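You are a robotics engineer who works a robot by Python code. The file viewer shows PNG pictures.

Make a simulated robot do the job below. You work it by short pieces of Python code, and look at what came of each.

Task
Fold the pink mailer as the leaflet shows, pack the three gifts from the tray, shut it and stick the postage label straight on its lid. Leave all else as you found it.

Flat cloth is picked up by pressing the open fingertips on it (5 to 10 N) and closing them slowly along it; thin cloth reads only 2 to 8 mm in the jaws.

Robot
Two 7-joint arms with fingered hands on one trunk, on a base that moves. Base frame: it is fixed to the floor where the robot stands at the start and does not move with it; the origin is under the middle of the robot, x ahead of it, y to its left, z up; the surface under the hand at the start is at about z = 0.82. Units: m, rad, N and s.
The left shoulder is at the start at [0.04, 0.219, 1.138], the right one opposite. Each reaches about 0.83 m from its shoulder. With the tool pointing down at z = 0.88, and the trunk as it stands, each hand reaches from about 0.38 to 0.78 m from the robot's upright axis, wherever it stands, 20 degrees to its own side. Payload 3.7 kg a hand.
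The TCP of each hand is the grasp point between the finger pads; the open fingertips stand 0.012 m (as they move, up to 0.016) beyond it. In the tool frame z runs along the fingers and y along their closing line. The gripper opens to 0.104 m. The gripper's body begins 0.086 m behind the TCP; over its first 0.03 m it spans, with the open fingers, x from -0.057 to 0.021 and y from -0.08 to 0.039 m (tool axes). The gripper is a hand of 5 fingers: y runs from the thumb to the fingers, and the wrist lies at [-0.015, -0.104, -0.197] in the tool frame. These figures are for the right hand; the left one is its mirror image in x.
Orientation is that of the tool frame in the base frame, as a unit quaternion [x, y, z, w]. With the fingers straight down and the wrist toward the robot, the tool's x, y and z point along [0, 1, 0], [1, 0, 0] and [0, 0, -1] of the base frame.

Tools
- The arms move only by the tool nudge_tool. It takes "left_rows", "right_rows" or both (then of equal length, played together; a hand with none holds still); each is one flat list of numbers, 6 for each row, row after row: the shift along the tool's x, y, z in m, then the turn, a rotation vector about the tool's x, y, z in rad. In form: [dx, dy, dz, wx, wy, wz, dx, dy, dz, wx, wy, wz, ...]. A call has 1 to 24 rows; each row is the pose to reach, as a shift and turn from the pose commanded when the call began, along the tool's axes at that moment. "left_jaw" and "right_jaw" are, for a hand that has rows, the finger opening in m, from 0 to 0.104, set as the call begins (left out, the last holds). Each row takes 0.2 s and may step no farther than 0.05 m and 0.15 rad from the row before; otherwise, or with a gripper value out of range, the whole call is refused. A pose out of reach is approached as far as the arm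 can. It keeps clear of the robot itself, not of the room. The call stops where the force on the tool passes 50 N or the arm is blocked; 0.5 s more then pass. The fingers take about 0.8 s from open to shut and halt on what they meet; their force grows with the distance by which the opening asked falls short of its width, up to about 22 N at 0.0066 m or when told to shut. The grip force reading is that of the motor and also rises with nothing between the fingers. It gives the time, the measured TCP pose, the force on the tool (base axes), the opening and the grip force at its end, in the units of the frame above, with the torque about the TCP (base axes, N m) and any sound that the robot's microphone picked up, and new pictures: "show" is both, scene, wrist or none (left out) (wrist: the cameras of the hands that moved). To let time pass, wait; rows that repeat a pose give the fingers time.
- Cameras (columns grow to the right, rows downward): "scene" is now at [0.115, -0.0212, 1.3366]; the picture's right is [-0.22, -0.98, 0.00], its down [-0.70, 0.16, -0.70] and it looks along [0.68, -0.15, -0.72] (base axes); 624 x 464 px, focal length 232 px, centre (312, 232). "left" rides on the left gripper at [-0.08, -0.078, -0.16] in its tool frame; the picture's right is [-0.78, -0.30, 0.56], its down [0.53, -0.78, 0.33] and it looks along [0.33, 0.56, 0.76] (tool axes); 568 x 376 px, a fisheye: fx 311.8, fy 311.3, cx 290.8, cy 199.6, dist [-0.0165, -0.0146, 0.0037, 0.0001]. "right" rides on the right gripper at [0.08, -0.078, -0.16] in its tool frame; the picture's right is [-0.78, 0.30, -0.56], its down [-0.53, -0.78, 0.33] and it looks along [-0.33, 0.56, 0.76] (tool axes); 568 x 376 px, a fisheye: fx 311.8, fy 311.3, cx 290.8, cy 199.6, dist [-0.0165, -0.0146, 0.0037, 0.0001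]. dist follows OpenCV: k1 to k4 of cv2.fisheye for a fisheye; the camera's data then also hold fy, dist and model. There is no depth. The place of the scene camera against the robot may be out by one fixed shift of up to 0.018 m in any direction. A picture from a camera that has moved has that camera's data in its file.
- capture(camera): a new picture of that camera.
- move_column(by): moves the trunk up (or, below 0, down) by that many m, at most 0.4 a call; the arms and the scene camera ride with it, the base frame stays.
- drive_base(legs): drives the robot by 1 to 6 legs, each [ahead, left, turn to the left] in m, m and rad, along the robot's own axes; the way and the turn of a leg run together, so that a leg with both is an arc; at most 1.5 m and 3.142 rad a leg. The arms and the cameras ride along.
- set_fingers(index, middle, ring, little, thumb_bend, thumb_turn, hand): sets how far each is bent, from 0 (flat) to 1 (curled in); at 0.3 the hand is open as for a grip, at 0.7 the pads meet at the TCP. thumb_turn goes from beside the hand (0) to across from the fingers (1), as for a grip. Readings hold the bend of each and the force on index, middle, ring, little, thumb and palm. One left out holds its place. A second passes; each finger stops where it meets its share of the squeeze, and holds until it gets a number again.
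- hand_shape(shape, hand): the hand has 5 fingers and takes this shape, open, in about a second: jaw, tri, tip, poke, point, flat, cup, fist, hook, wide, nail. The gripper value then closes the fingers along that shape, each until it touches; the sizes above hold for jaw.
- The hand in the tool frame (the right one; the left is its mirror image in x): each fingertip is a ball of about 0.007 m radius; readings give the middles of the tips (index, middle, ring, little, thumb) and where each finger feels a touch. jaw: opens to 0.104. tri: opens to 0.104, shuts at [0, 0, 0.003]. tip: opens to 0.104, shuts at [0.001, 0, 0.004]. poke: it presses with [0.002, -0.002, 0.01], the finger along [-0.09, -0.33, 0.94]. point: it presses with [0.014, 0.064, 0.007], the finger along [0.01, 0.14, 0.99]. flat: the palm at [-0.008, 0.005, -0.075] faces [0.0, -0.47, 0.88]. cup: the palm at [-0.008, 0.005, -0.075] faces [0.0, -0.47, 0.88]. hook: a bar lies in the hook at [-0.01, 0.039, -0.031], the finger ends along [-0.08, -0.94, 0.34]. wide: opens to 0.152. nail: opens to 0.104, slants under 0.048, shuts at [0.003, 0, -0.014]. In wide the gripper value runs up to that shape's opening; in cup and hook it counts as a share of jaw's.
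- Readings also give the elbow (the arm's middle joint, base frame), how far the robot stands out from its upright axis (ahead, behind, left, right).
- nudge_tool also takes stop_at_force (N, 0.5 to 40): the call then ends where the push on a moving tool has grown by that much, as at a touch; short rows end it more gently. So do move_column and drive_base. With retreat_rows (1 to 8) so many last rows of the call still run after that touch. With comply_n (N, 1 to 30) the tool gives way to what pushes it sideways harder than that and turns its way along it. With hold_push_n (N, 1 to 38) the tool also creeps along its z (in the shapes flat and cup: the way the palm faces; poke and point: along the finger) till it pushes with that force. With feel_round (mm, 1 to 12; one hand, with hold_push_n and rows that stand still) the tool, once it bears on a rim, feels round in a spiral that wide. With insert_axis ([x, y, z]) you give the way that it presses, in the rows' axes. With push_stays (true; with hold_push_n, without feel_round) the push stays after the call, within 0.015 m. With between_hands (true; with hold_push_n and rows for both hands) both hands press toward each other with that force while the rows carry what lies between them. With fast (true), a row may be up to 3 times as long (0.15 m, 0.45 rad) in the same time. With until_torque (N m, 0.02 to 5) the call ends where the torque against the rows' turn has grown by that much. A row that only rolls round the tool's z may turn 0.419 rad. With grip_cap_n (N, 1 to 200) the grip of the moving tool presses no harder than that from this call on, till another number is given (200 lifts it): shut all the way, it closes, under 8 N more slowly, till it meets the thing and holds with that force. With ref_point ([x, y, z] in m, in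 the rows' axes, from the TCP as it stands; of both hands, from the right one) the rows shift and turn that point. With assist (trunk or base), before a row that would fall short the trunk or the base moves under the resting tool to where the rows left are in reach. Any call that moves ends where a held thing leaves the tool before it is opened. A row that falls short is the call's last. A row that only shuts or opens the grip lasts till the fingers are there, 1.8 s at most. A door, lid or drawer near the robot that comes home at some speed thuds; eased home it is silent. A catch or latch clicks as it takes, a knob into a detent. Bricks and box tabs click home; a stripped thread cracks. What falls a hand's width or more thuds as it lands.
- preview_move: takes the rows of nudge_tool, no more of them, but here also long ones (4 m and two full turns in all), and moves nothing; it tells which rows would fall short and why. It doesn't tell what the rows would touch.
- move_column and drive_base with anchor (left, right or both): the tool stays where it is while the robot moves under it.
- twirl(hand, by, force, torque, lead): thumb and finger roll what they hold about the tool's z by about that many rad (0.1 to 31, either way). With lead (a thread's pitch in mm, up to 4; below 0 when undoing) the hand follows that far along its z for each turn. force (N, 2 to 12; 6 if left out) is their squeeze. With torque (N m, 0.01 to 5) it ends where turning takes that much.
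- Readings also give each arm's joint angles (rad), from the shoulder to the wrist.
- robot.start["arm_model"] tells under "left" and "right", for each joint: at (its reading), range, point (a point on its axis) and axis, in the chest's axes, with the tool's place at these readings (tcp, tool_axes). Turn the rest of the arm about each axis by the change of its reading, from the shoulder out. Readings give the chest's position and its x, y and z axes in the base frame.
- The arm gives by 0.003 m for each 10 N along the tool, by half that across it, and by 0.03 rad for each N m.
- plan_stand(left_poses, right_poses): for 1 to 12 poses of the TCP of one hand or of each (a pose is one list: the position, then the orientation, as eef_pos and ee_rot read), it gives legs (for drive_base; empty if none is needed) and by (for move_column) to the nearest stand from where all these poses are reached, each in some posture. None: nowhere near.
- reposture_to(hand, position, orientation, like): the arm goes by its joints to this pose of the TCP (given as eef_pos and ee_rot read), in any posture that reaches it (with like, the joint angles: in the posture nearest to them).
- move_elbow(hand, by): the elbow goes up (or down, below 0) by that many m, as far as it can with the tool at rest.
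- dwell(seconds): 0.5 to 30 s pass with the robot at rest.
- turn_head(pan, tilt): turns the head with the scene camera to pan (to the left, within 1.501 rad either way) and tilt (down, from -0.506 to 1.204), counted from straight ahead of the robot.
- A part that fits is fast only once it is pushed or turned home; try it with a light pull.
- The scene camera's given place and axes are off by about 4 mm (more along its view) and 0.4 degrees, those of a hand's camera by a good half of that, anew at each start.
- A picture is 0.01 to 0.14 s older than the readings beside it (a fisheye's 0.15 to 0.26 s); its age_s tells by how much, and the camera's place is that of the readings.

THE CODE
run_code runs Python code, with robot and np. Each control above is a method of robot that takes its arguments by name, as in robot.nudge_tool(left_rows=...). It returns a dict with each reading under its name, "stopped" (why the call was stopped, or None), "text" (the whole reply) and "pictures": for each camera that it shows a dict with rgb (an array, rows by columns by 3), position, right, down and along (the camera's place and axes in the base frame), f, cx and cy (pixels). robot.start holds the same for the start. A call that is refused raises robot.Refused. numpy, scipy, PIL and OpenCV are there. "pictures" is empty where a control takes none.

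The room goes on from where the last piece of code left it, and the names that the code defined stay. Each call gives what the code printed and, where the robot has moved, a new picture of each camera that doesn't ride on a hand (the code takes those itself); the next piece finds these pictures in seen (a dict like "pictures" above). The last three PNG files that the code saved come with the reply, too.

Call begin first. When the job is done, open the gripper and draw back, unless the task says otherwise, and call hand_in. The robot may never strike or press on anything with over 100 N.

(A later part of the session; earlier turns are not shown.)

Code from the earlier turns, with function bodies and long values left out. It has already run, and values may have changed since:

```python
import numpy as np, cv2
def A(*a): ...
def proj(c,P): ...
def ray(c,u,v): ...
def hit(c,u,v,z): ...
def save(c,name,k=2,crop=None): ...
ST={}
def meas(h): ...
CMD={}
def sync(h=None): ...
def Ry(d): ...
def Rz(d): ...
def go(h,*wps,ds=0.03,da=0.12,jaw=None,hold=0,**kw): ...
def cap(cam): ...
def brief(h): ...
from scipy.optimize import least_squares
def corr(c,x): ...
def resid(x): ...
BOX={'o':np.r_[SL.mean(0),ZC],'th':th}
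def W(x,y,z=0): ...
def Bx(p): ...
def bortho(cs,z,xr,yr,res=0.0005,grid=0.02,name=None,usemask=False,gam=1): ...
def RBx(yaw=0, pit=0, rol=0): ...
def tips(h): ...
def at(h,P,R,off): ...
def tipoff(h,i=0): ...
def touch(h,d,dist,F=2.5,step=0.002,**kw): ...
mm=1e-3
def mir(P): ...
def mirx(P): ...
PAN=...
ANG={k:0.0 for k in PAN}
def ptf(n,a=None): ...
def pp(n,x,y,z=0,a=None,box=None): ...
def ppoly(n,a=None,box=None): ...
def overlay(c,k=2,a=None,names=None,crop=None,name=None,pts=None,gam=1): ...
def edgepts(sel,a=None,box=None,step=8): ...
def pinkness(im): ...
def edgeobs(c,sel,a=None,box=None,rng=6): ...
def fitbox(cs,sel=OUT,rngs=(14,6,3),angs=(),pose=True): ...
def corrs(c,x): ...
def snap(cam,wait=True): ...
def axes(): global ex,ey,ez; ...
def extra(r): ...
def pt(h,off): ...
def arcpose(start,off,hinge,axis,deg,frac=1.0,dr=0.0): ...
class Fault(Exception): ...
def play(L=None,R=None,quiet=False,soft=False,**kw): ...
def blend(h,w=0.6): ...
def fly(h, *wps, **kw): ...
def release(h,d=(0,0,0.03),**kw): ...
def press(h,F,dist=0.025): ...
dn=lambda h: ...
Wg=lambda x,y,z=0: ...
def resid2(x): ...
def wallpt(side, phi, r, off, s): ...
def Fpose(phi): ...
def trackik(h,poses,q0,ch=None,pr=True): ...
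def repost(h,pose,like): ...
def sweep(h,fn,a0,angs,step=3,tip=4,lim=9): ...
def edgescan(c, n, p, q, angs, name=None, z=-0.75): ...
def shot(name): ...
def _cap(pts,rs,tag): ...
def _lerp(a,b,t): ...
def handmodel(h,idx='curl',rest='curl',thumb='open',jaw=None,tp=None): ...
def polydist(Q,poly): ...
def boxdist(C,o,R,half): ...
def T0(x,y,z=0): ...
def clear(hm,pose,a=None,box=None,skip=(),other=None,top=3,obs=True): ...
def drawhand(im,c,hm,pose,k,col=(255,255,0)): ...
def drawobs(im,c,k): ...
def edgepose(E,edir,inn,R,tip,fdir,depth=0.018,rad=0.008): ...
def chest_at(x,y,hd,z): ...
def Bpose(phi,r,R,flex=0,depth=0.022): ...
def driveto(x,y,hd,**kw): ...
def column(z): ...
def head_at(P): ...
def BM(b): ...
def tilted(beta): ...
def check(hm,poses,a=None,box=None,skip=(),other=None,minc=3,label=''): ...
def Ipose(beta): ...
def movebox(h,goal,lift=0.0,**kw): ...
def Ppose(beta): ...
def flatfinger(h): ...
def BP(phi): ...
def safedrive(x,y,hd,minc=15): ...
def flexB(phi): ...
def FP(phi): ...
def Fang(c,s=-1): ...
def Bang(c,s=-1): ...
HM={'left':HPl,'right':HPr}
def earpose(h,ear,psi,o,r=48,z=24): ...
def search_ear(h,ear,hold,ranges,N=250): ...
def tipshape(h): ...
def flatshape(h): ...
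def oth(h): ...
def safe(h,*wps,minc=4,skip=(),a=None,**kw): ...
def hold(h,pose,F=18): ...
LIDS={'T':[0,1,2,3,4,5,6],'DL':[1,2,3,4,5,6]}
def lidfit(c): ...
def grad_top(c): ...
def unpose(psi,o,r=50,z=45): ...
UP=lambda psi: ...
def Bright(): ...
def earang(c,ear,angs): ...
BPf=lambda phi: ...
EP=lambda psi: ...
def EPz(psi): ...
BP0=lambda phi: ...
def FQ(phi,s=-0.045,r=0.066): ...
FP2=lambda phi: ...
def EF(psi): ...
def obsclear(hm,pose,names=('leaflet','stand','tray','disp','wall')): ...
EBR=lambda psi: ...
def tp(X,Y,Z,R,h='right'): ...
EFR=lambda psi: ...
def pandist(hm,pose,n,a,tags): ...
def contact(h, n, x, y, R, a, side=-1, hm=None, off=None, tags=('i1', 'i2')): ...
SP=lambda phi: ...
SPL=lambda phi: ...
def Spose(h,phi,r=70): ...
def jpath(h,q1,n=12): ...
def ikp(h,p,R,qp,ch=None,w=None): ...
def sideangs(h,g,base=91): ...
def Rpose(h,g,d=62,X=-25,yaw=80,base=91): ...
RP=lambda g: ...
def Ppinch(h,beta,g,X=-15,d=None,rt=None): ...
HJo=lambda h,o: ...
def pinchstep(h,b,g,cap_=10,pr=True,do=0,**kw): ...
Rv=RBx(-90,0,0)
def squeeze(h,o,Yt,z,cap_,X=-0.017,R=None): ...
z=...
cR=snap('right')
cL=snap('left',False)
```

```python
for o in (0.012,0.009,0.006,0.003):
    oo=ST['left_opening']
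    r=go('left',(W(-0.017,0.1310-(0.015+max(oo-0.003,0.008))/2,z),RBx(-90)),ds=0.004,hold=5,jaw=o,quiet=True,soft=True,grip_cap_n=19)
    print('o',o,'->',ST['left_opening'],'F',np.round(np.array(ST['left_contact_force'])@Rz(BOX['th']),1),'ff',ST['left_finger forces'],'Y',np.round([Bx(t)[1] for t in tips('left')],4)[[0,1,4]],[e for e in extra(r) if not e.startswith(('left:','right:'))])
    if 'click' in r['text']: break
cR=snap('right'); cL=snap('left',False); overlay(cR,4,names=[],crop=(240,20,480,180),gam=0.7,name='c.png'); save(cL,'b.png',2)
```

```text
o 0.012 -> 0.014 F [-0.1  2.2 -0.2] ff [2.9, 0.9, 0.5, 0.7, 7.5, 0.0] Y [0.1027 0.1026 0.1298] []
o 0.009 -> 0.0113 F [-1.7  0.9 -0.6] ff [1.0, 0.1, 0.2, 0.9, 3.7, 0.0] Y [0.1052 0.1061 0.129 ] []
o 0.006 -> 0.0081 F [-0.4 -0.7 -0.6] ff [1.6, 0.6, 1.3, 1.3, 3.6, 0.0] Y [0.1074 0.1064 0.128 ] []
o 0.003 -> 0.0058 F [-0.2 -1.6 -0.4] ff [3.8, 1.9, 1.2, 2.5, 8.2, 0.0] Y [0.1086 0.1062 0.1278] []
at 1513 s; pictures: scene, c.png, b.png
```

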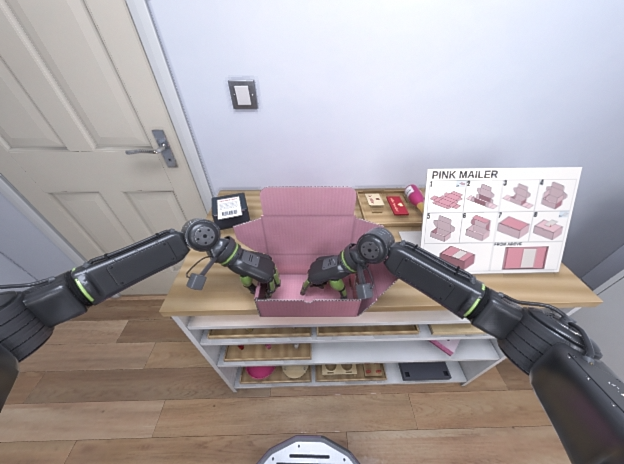

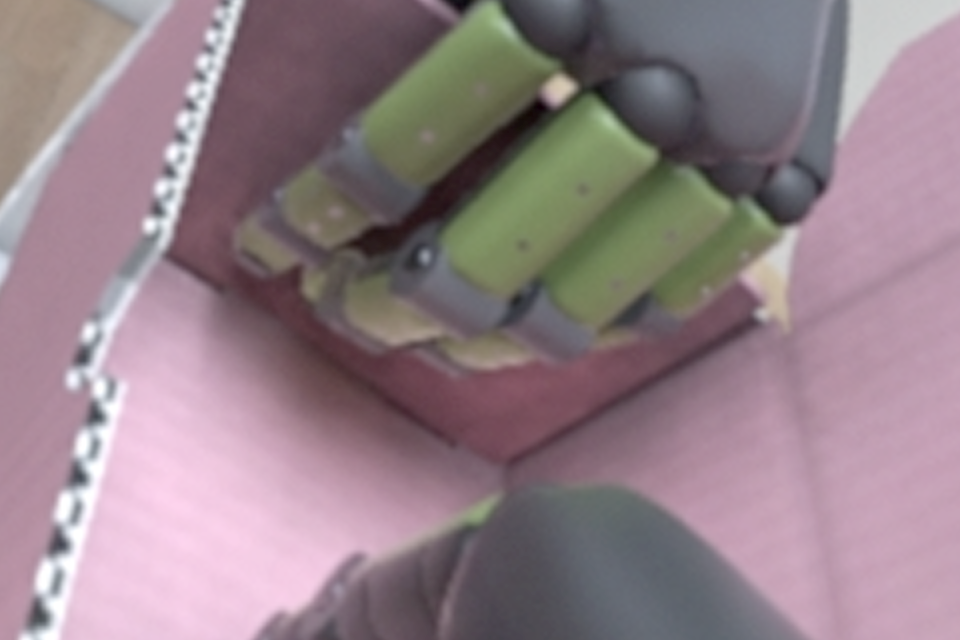

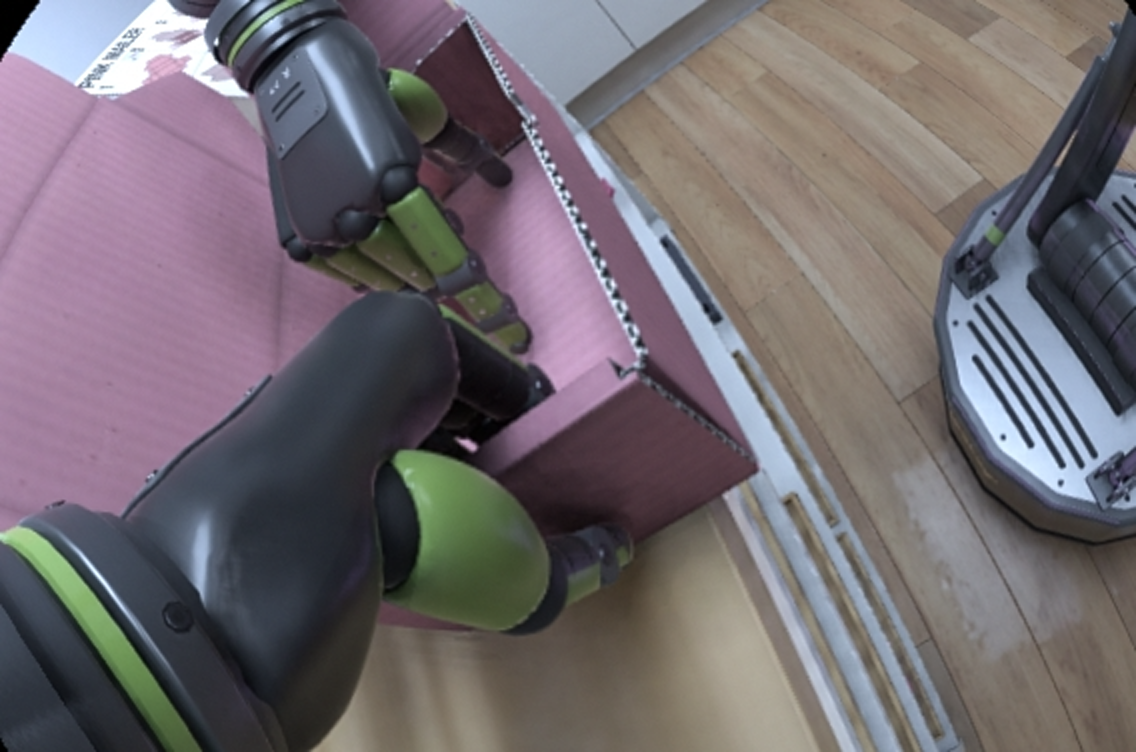

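```python
for u,v in [(168,258),(222,290),(388,402),(456,445),(505,465)]:
    print(Bx(hit(cR,240+(u+0.5)/4-0.5,20+(v+0.5)/4-0.5,0.822)))
print(r['text'][-900:])
a=Ppinch('left',90,180)[2]
overlay(cR,4,a=a,crop=(240,20,480,180),gam=0.7,name='c.png',pts=[pp('base',x,117,0) for x in(-49,-21,21,49)])
overlay(cL,6,a=a,name='b.png',crop=(270,150,420,280))
```

```text
[-0.0364  0.1138  0.    ]
[-0.022   0.1143  0.    ]
[0.0266 0.1134 0.    ]
[0.0487 0.1147 0.    ]
[0.0659 0.1197 0.    ]
with: 20
right_torque: [0.12, 0.01, 0.03]
right_opening: 0.0868
right_grasp_force: 0.1
right_shape: tip
right_bend: [0.35, 0.93, 0.95, 0.96, 0.38, 0.97]
right_finger forces: [11.7, 0.0, 0.0, 0.0, 8.7, 0.1]
right_fingertips: [[0.0001, 0.0516, 0.0028], [-0.0091, -0.0038, -0.0477], [-0.0254, -0.0066, -0.0567], [-0.0364, -0.0081, -0.0609], [0.0022, -0.0583, 0.001]]
right_touch: [[0.0026, 0.0569, 0.01], -, -, -, [0.0038, -0.0638, 0.008]]
right_joint angles: [0.944, 0.513, -1.126, 1.569, 1.37, -1.084, -0.586]
right_elbow: [0.1982, -0.589, 1.0098]
left joints allow a turn about the tool's z of: [2.443, -3.316]
trunk travel left (down, up): [-0.41, 0.061]
robot x, y, heading: [-0.0751, -0.232, 0.001]
stands out: [0.537, 0.337, 0.499, 0.435]
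chest position: [-0.075, -0.2315, 1.1731]
chest axes: [[1.0, -0.0017, -0.0006], [0.0017, 1.0, -0.0005], [0.0006, 0.0005, 1.0]]
head pan, tilt: [0.021, 0.735]
at 1513 s; pictures: c.png, b.png
```

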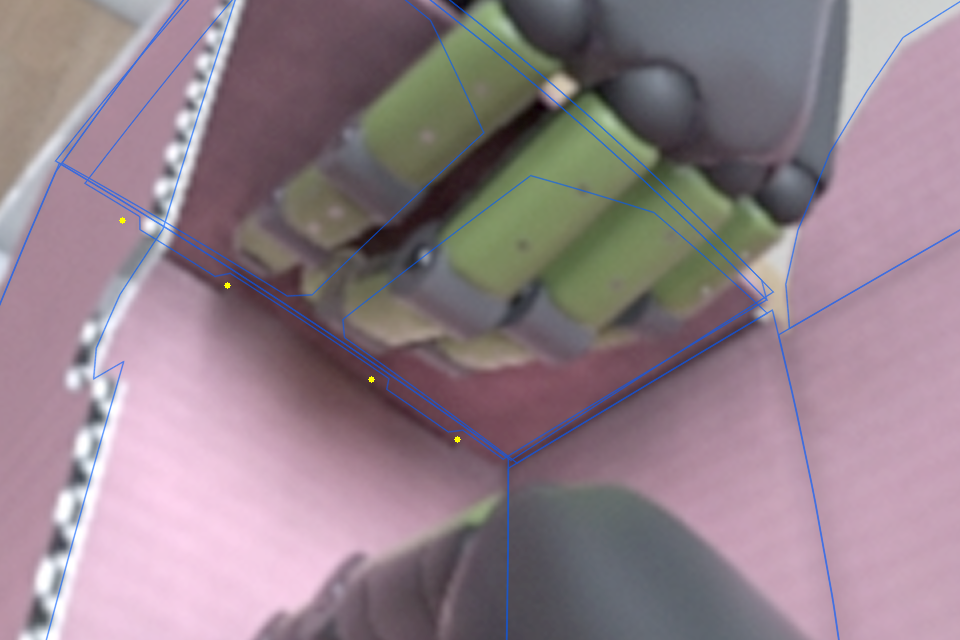

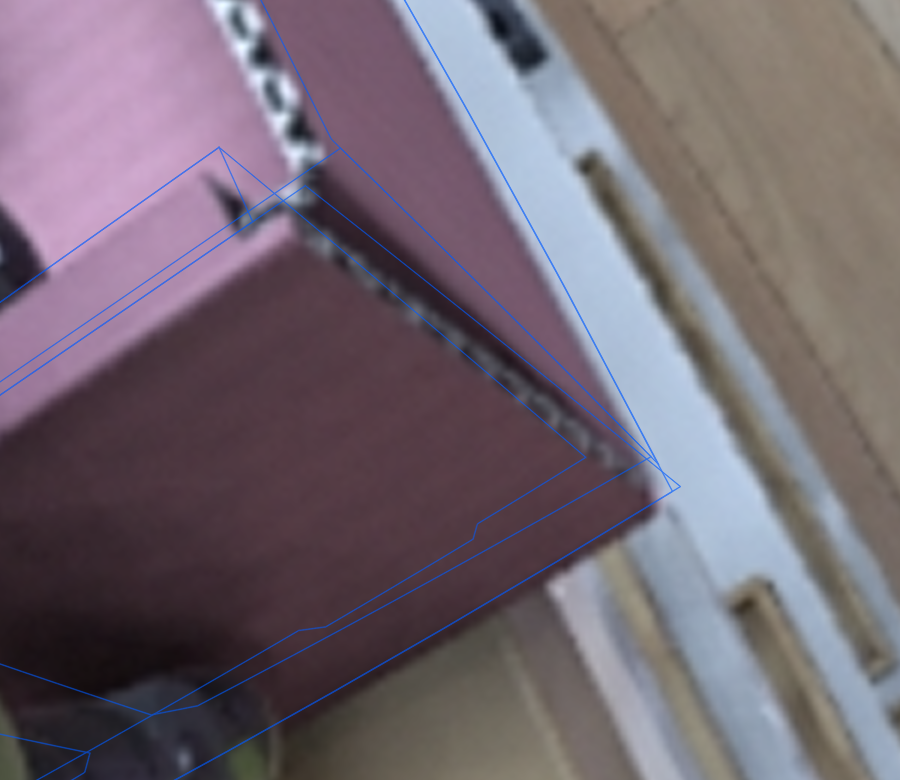

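```python
r=go('left',(W(-0.017,0.1195,z-0.001),RBx(-90)),ds=0.004,hold=7,jaw=0.0,quiet=True,soft=True,grip_cap_n=19)
print(ST['left_opening'],'F',np.round(np.array(ST['left_contact_force'])@Rz(BOX['th']),1),'ff',ST['left_finger forces'],'Y',np.round([Bx(t)[1] for t in tips('left')],4)[[0,1,4]],[e for e in extra(r) if not e.startswith(('left:','right:'))])
print(r['text'][:700])
cR=snap('right'); cL=snap('left',False); overlay(cR,4,names=[],crop=(240,20,480,180),gam=0.7,name='c.png'); save(cL,'b.png',6,crop=(270,150,420,280))
```

```text
0.0049 F [-0.4 -2.1  1.7] ff [8.9, 4.8, 3.3, 3.0, 18.0, 0.0] Y [0.1086 0.1083 0.1278] []
t: 1517.2
left_eef_pos: [0.3863, -0.1091, 0.8483]
left_ee_rot: [1.0, 0.009, 0.002, -0.002]
left_contact_force: [-0.4, -2.1, 1.7]
left_mean force: [-0.51, -1.49, 1.9]
left_torque: [0.02, 0.0, -0.2]
left_opening: 0.0049
left_grasp_force: 18.7
left_shape: jaw
left_bend: [0.69, 0.69, 0.69, 0.7, 0.68, 1.0]
left_finger forces: [8.9, 4.8, 3.3, 3.0, 18.0, 0.0]
left_fingertips: [[-0.0068, 0.0086, 0.0039], [0.0105, 0.0088, 0.0036], [0.0286, 0.0091, 0.0004], [0.0423, 0.0099, -0.012], [-0.0005, -0.0106, 0.0029]]
left_touch: [[-0.0073, 0.0037, 0.0042], [0.0107, 0.0042, 0.0026], [0.0279, 0.0036, -0.0007], [0.0421, 0.0045, -0.0118], [-0.0001, -0.0051, 0.003]]
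left_joint angles: [1.073, 0.759, -1.257, 1.609
at 1519 s; pictures: scene, c.png, b.png
```

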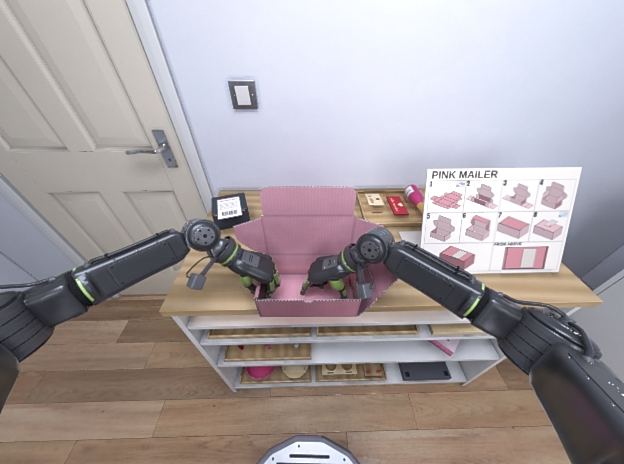

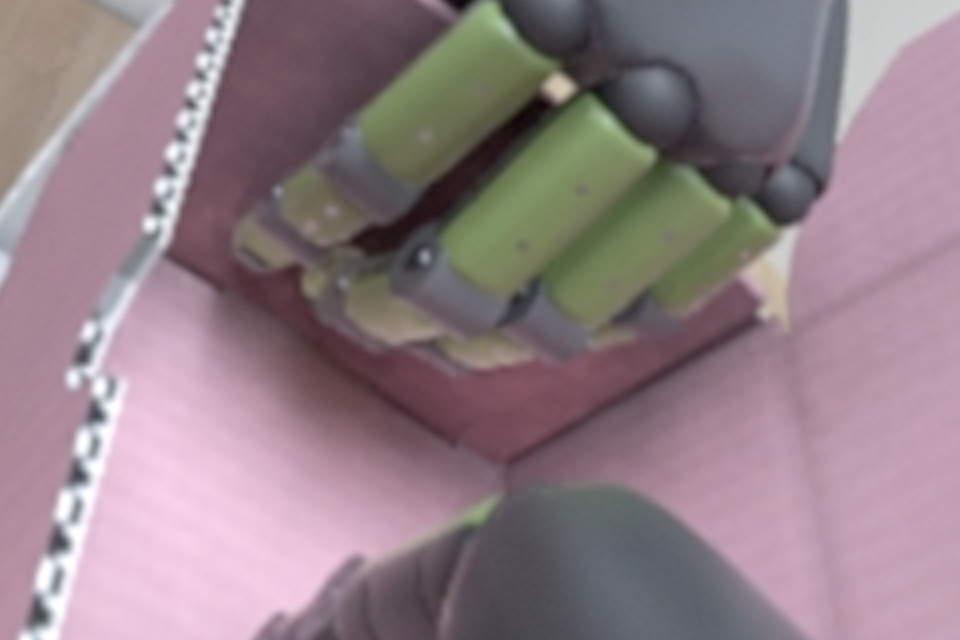

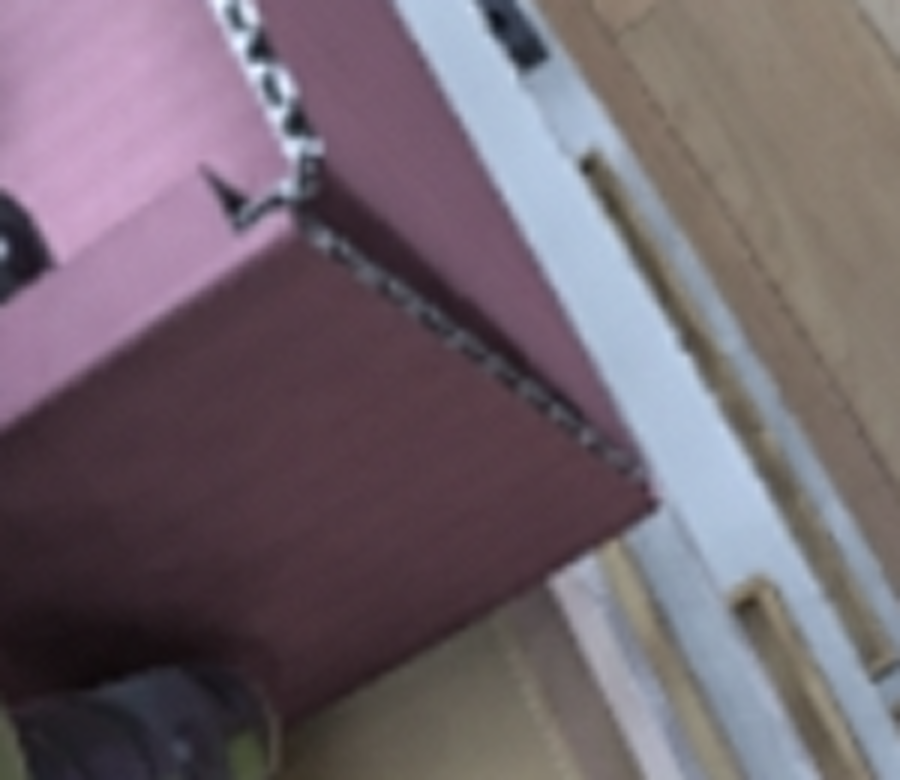

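```python
def frames(cam,n=4):
    c=snap(cam); im=c['rgb'].astype(float)
    for i in range(n-1): im+=cap(cam)['rgb']
    c['rgb']=(im/n).round().astype(np.uint8); return c
c0=frames('right')
for dz in (0.002,0.004,0.006):
    r=go('left',(W(-0.017,0.120,z-0.001-dz),RBx(-90)),ds=0.002,hold=3,quiet=True,soft=True)
    print(dz,ST['left_opening'],'F',np.round(np.array(ST['left_contact_force'])@Rz(BOX['th']),1),'ff',ST['left_finger forces'],[e for e in extra(r) if not e.startswith(('left:','right:'))])
c1=frames('right')
save(np.vstack([overlay(c,8,names=[],crop=(270,70,390,145),gam=0.7) for c in (c0,c1)]),'c.png',1)
```

```text
0.002 0.0048 F [-1.8 -1.9  6.4] ff [7.8, 5.1, 4.0, 3.0, 17.5, 0.1] []
0.004 0.0048 F [-1.  -2.   6.7] ff [7.9, 5.1, 3.9, 3.1, 17.7, 0.1] []
L p=[ 0.3851 -0.1082  0.85  ] err=[-0.6 -1.9  6. ] ang=0.008 F=[-1.1, -2.0, 11.9] T=[0.01, 0.01, -0.24] open=0.0048 ff=[8.1, 5.3, 3.9, 2.6, 18.6, 0.0] meanF=[-2.22, -1.88, 10.82]
  >> ['left: [[-0.0053, 0.0044, 0.0044], [0.0106, 0.0036, 0.0029], [0.028, 0.004, 0.0009], [0.0432, 0.004, -0.0121], [-0.0002, -0.0044, 0.0028]]', 'right: [[0.0028, 0.0566, 0.009], -, -, -, [0.0043, -0.0629, 0.0078]]', 'heard: click, click']
0.006 0.0048 F [-1.1 -2.  11.9] ff [8.1, 5.3, 3.9, 2.6, 18.6, 0.0] ['heard: click, click']
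at 1529 s; pictures: scene, c.png
```

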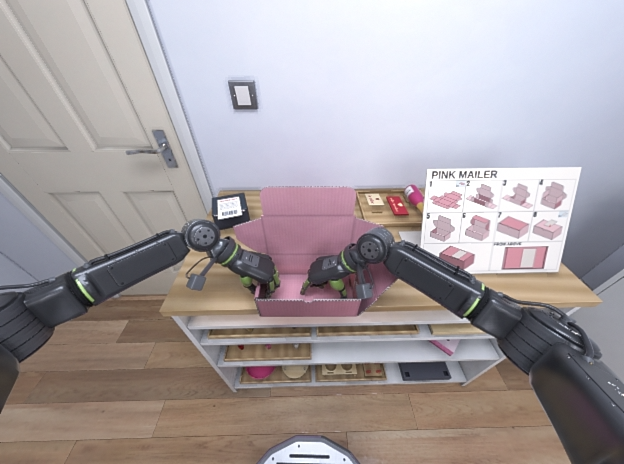

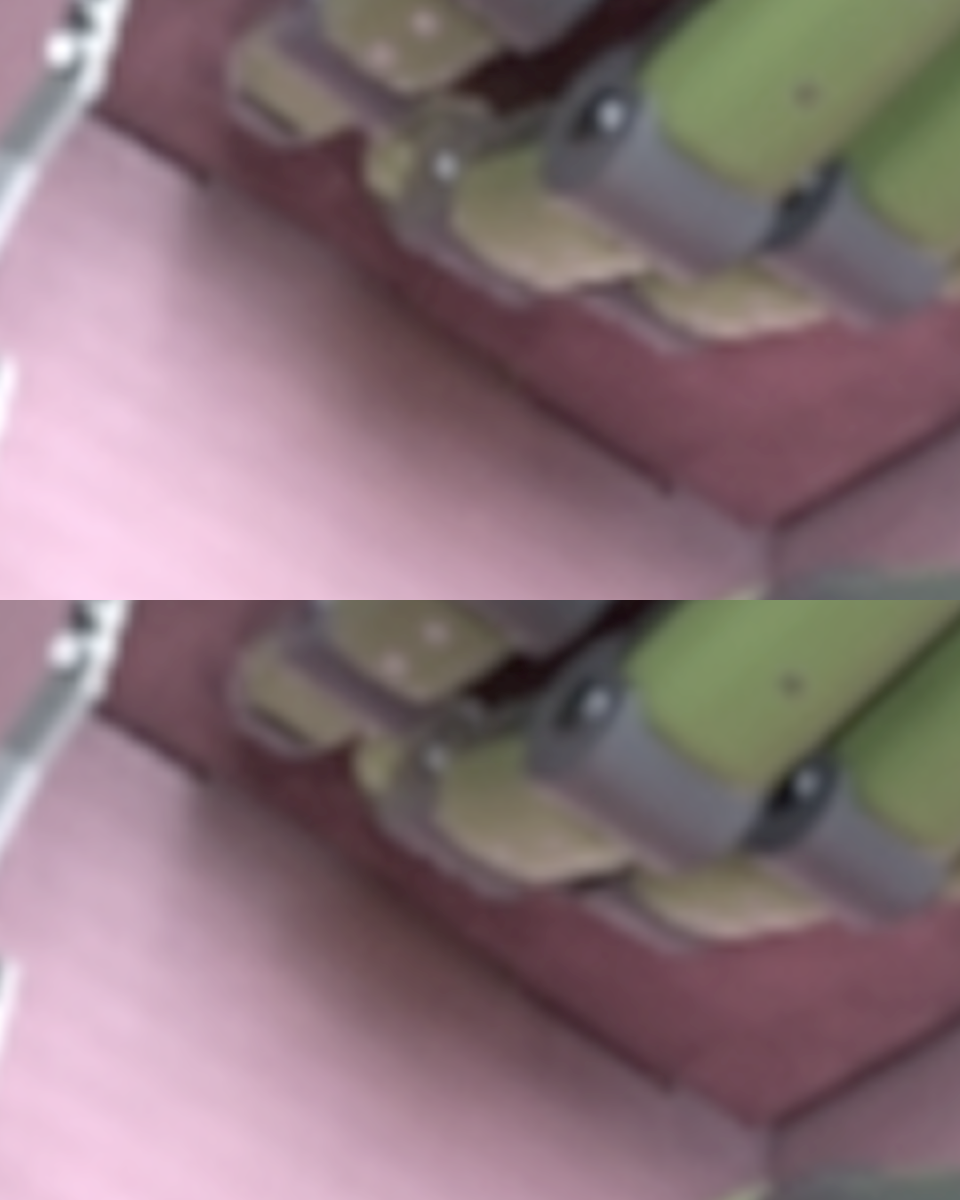

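```python
go('left',(W(-0.017,0.120,z-0.002),RBx(-90)),ds=0.002,hold=1,quiet=True,soft=True); print(brief('left'))
go('left',CMD['left'],jaw=0.04,hold=4,quiet=True,soft=True); print(brief('left')); sync('left')
ANG.update({'L':90,'Ls':90,'Li':90}); HM['left']=HJo('left',0.04)
safe('left',(W(-0.017,0.120,0.11),RBx(-90)),minc=2)
safe('left',(W(-0.05,0.13,0.16),RBx(-70,-25)),minc=5)
c=snap('scene'); cL=frames('left',3); cR=frames('right',3)
overlay(c,3,name='a.png',crop=(200,160,440,340)); save(cL,'b.png',2); overlay(cR,4,names=[],crop=(240,0,480,180),gam=0.7,name='c.png')
```

```text
L p=[ 0.385  -0.108   0.8505] err=[-0.7 -1.7  1.5] ang=0.008 F=[-1.3, -2.9, 4.0] T=[0.01, 0.04, -0.22] open=0.0050 ff=[8.0, 5.6, 4.1, 2.1, 17.2, 0.0]
L p=[ 0.3852 -0.1081  0.8503] err=[-0.5 -1.8  1.3] ang=0.014 F=[-0.1, -0.4, -0.2] T=[0.02, 0.02, 0.01] open=0.0400 ff=[0.1, 0.0, 0.1, 0.0, 0.0, 0.0] meanF=[0.27, -0.5, -0.31]
at 1543 s; pictures: scene, a.png, b.png, c.png
```

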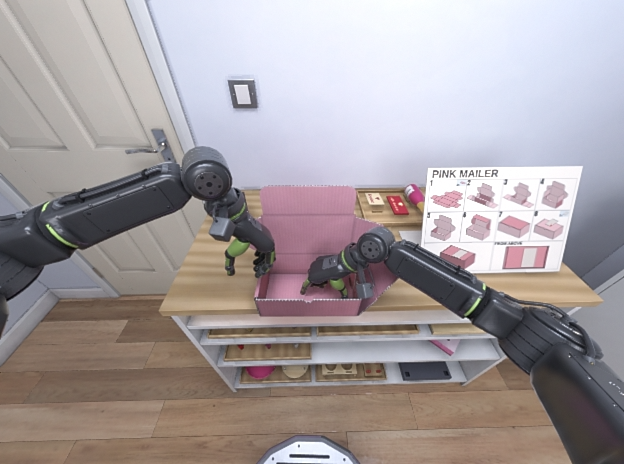

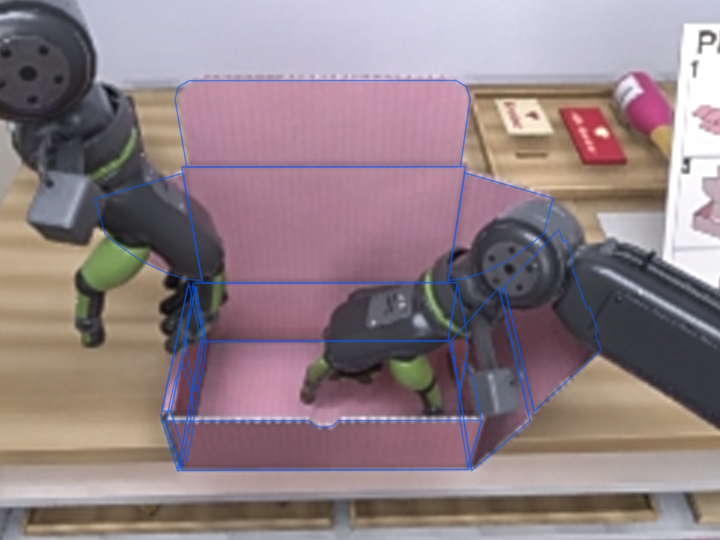

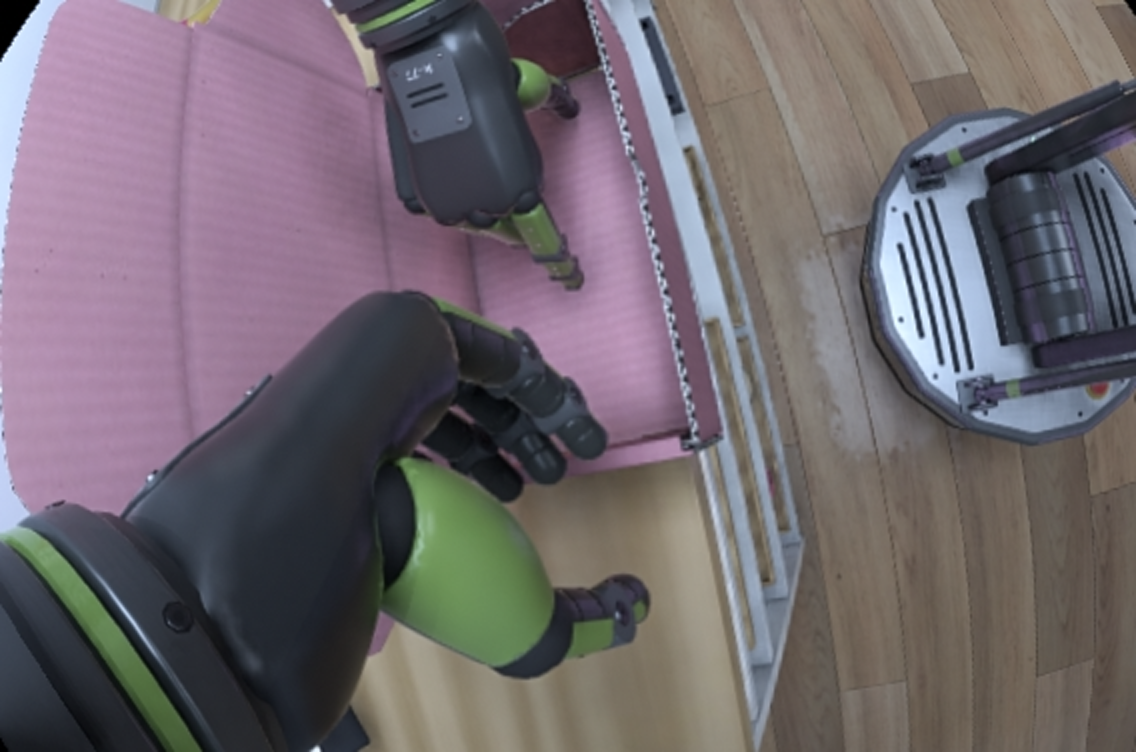

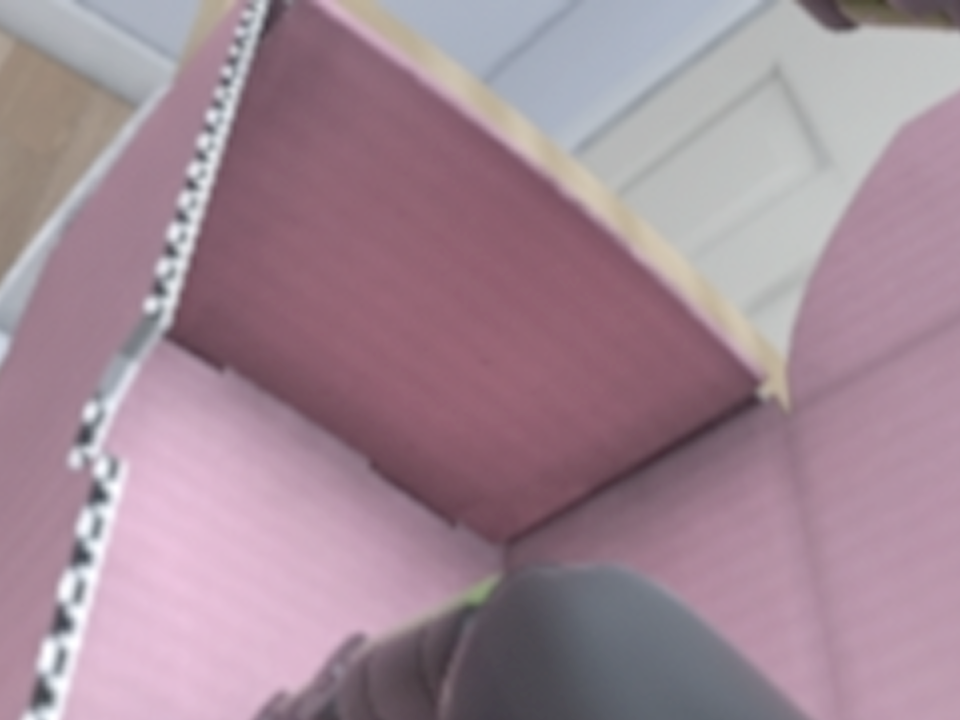

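```python
safe('left',(W(-0.08,0.20,0.17),RBx(-70)),minc=8)
release('right',(0,0,0.035))
p,R=CMD['right']
safe('right',(W(-0.02,-0.02,0.15),R),(W(-0.12,-0.06,0.20),RBx(75)),(W(-0.13,-0.30,0.20),RBx(70)),minc=3)
tipshape('left'); flatshape('right')
c=snap('scene'); cL=snap('left',False); cR=snap('right',False)
SR={'Ri':[0,1,5,9,10],'R':[0,2],'L':[0,2,3],'Ls':[1]}
fitbox([c,cL,cR],sel={**SR,**LIDS},angs=('B','R'),rngs=(6,4,3)); axes()
overlay(c,3,name='a.png',crop=(200,160,440,340));overlay(cL,2,name='b.png'); overlay(cR,2,name='c.png')
```

```text
right [ 0.012   0.0976 -0.0272] [ 0.0125  0.0368 -0.0346]
box [ 0.404  -0.2288  0.822 ] 2.21 {'B': np.float64(86.8), 'R': np.float64(66.3)} n [75, 13, 13] med res 0.27
at 1564 s; pictures: scene, a.png, b.png, c.png
```

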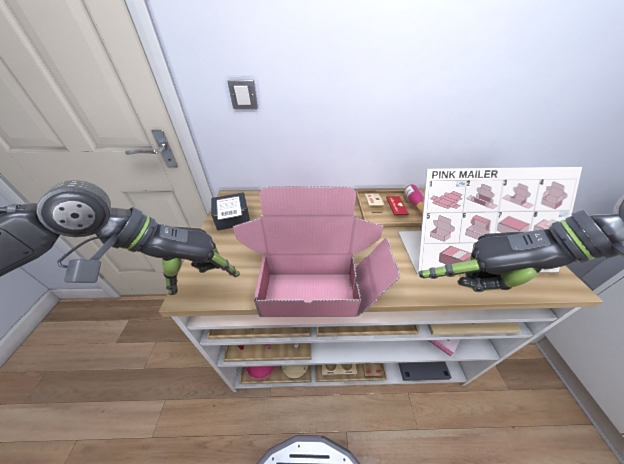

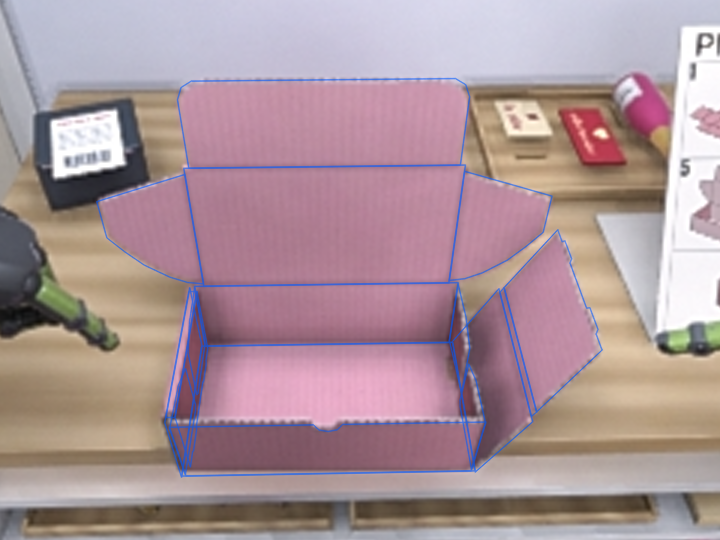

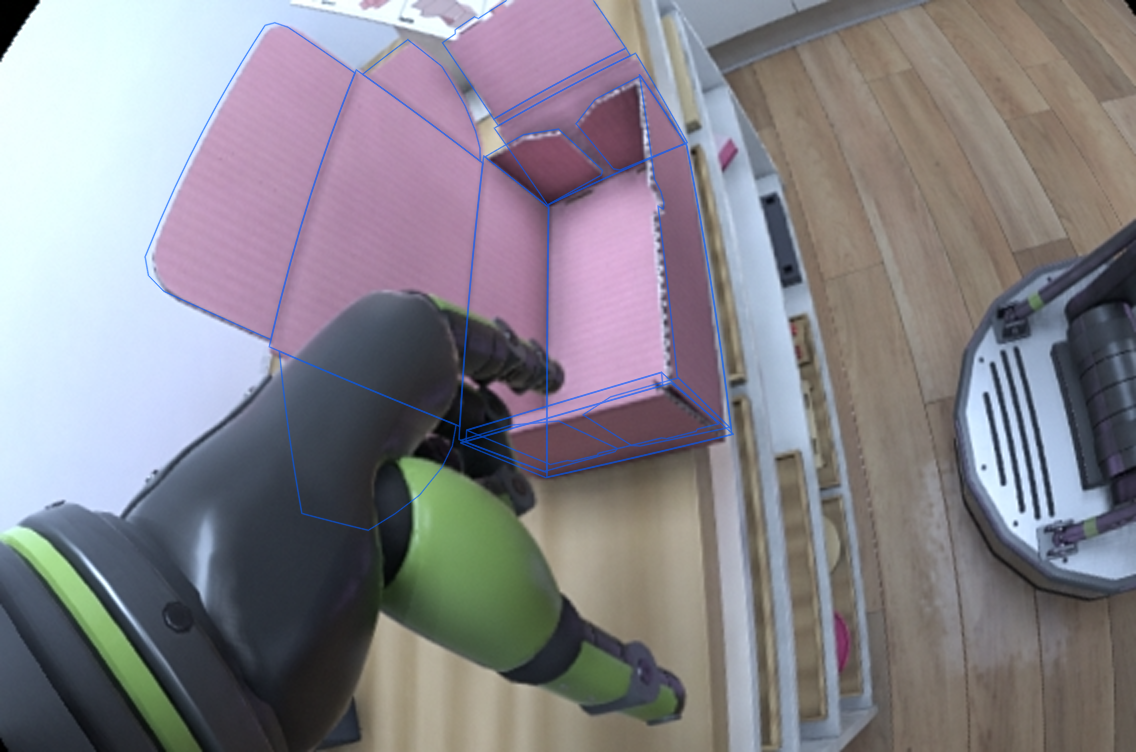

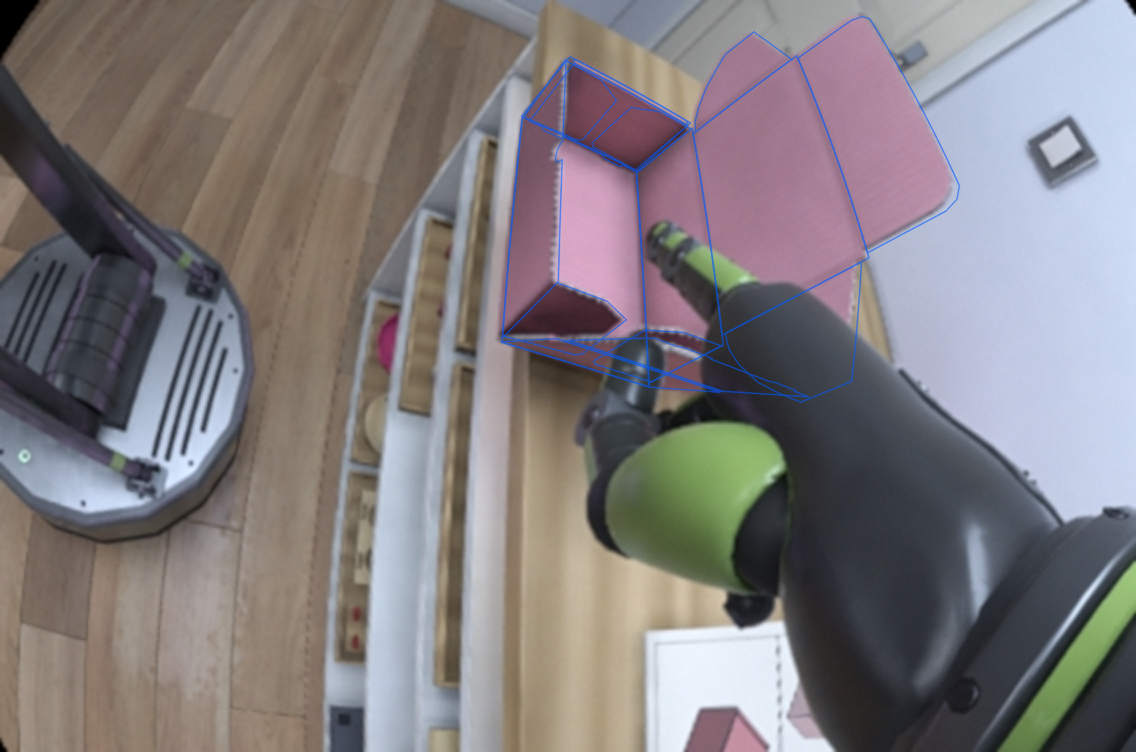

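```python
def magenta(im):
    im=im.astype(np.float32); return (im[...,0]+im[...,2]-2*im[...,1])/(im.mean(-1)+10)
def allpts(step=7):
    out=[]
    for n in PAN:
        poly=np.array(PAN[n][1],float); cen=poly.mean(0); L=[]
        for i in range(len(poly)):
            p,q=poly[i],poly[(i+1)%len(poly)]; l=np.linalg.norm(q-p)
            if l<9: continue
            m=max(1,int(l/step)); t=(q-p)/l; nr=A(t[1],-t[0]); nr*=np.sign(nr@((p+q)/2-cen))
            for s in (np.arange(m)+0.5)/m: L.append([*(p+(q-p)*s),*t,*nr])
        out.append((n,np.array(L)))
    return out
AP=allpts()
def pworld(n,xy,z,a,b):
    R,t=ptf(n,a); return b['o']+((np.c_[xy,np.full(len(xy),z)]*mm)@R.T+t)@Rz(b['th']).T
def hidden(P,cam,skipn,a,b):
    Pb=(P-b['o'])@Rz(b['th']); cb=(cam-b['o'])@Rz(b['th']); hid=np.zeros(len(P),bool)
    for n in PAN:
        if n==skipn: continue
        R,t=ptf(n,a); Q=(Pb-t)@R; c0=(cb-t)@R; dz=c0[2]-Q[:,2]; s=-Q[:,2]/np.where(np.abs(dz)<1e-9,1e-9,dz); X=Q+(c0-Q)*s[:,None]; X[:,2]=0
        hid|=(s*np.linalg.norm(c0-Q,axis=1)>0.003)&(s<1)&(polydist(X,np.array(PAN[n][1])*mm)<1e-9)
    return hid
def obs2(c,rg,a,b,names=None):
    k=magenta(c['rgb']); g=c['rgb'].astype(np.float32).mean(-1); out=[]; H,Wd=k.shape; s=np.arange(-rg-2,rg+2.01,0.25)
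    for n,L in AP:
        if names and n not in names: continue
        R,t=ptf(n,a); side=((c['position']-b['o'])@Rz(b['th'])-t)@R[:,2]; z=0 if side>0 else -1.5
        P=pworld(n,L[:,:2],z,a,b); uv=proj(c,P); tg=proj(c,pworld(n,L[:,:2]+L[:,2:4],z,a,b))-uv; nn=np.c_[tg[:,1],-tg[:,0]]; nn/=np.linalg.norm(nn,axis=1)[:,None]+1e-9
        e=((proj(c,pworld(n,L[:,:2]+L[:,4:6],z,a,b))-uv)*nn).sum(1); nn*=np.sign(e)[:,None]
        ok=~hidden(P,c['position'],n,a,b)&(np.abs(e)>0.08)&((P-c['position'])@c['along']>0.02)
        # must be an outline of the whole model: a point 5 px outside must not hit any panel
        U=(uv[:,None]+nn[:,None]*s[None,:,None]).astype(np.float32); K=cv2.remap(k,U[...,0],U[...,1],cv2.INTER_LINEAR); G=cv2.remap(g,U[...,0],U[...,1],cv2.INTER_LINEAR)
        idx=[];Q=[]
        for i in np.where(ok)[0]:
            if U[i].min()<1 or U[i,:,0].max()>Wd-2 or U[i,:,1].max()>H-2: continue
            d=K[i,:-16]-K[i,16:]; j=int(np.argmax(d))
            if d[j]<0.2 or K[i,j]<0.22 or not(-0.25<K[i,j+16]<0.17) or G[i,j]<55 or G[i,j+16]<75: continue
            o=uv[i]+nn[i]*4; far=c['position']+ray(c,*o)*2
            if hidden(far[None],c['position'],None,a,b)[0]: continue
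            seg=K[i,j:j+17]; mid=(seg[0]+seg[-1])/2; q=np.argmax(seg<mid); fr=(seg[q-1]-mid)/(seg[q-1]-seg[q]+1e-9)
            idx.append(i); Q.append(uv[i]+nn[i]*(s[j+q-1]+0.25*fr))
        if idx: out.append((n,L[idx,:2],z,np.array(Q),nn[idx]))
    return out
def fit2(cs,angs=(),rngs=(6,3),pose=True,names=None,pr=True):
    for rg in rngs:
        ob=[obs2(c,rg,ANG,BOX,names) for c in cs]; na=len(angs)
        def mk(x):
            a=dict(ANG)
            for n,v in zip(angs,x[3:3+na]): a[n]=ANG[n]+v
            return a,{'o':BOX['o']+A(x[0],x[1],0)*mm,'th':BOX['th']+x[2]}
        def f(x):
            a,b=mk(x); o=[x[:3]*(0.01 if pose else 100),x[3:3+na]*0.02,x[3+na:]*2.0]
            for j,(c,O) in enumerate(zip(cs,ob)):
                dp=x[3+na+3*j:6+na+3*j]*mm
                for n,xy,z,Q,nn in O: o.append(((proj(c,pworld(n,xy,z,a,b)-dp)-Q)*nn).sum(1))
            return np.concatenate(o)
        s=least_squares(f,np.zeros(3+na+3*len(cs)),loss='soft_l1',f_scale=0.8); a,b=mk(s.x); ANG.update({k:float(v) for k,v in a.items()}); BOX.update(b)
    axes()
    if pr: print('box',BOX['o'],round(BOX['th'],2),{n:round(ANG[n],1) for n in angs},'n',[sum(len(o[1]) for o in O) for O in ob],'res',round(float(np.median(np.abs(s.fun))),2),'camshift',np.round(s.x[3+na:],1))
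import time; t0=time.time()
fit2([c,cL,cR],angs=('B','R','F','lid','T'),rngs=(7,4,3)); print(time.time()-t0)
overlay(c,3,name='a.png',crop=(200,160,440,340));overlay(cL,2,name='b.png'); overlay(cR,2,name='c.png')
```

```text
box [ 0.4074 -0.2278  0.822 ] 1.26 {'B': 89.1, 'R': 65.6, 'F': 84.4, 'lid': -2.3, 'T': 1.7} n [308, 233, 244] res 0.41 camshift [-0.1 -1.1  0.5 -0.4  0.1  3.1  3.6  0.3  1.3]
7.3367063999176025
at 1564 s; pictures: a.png, b.png, c.png
```

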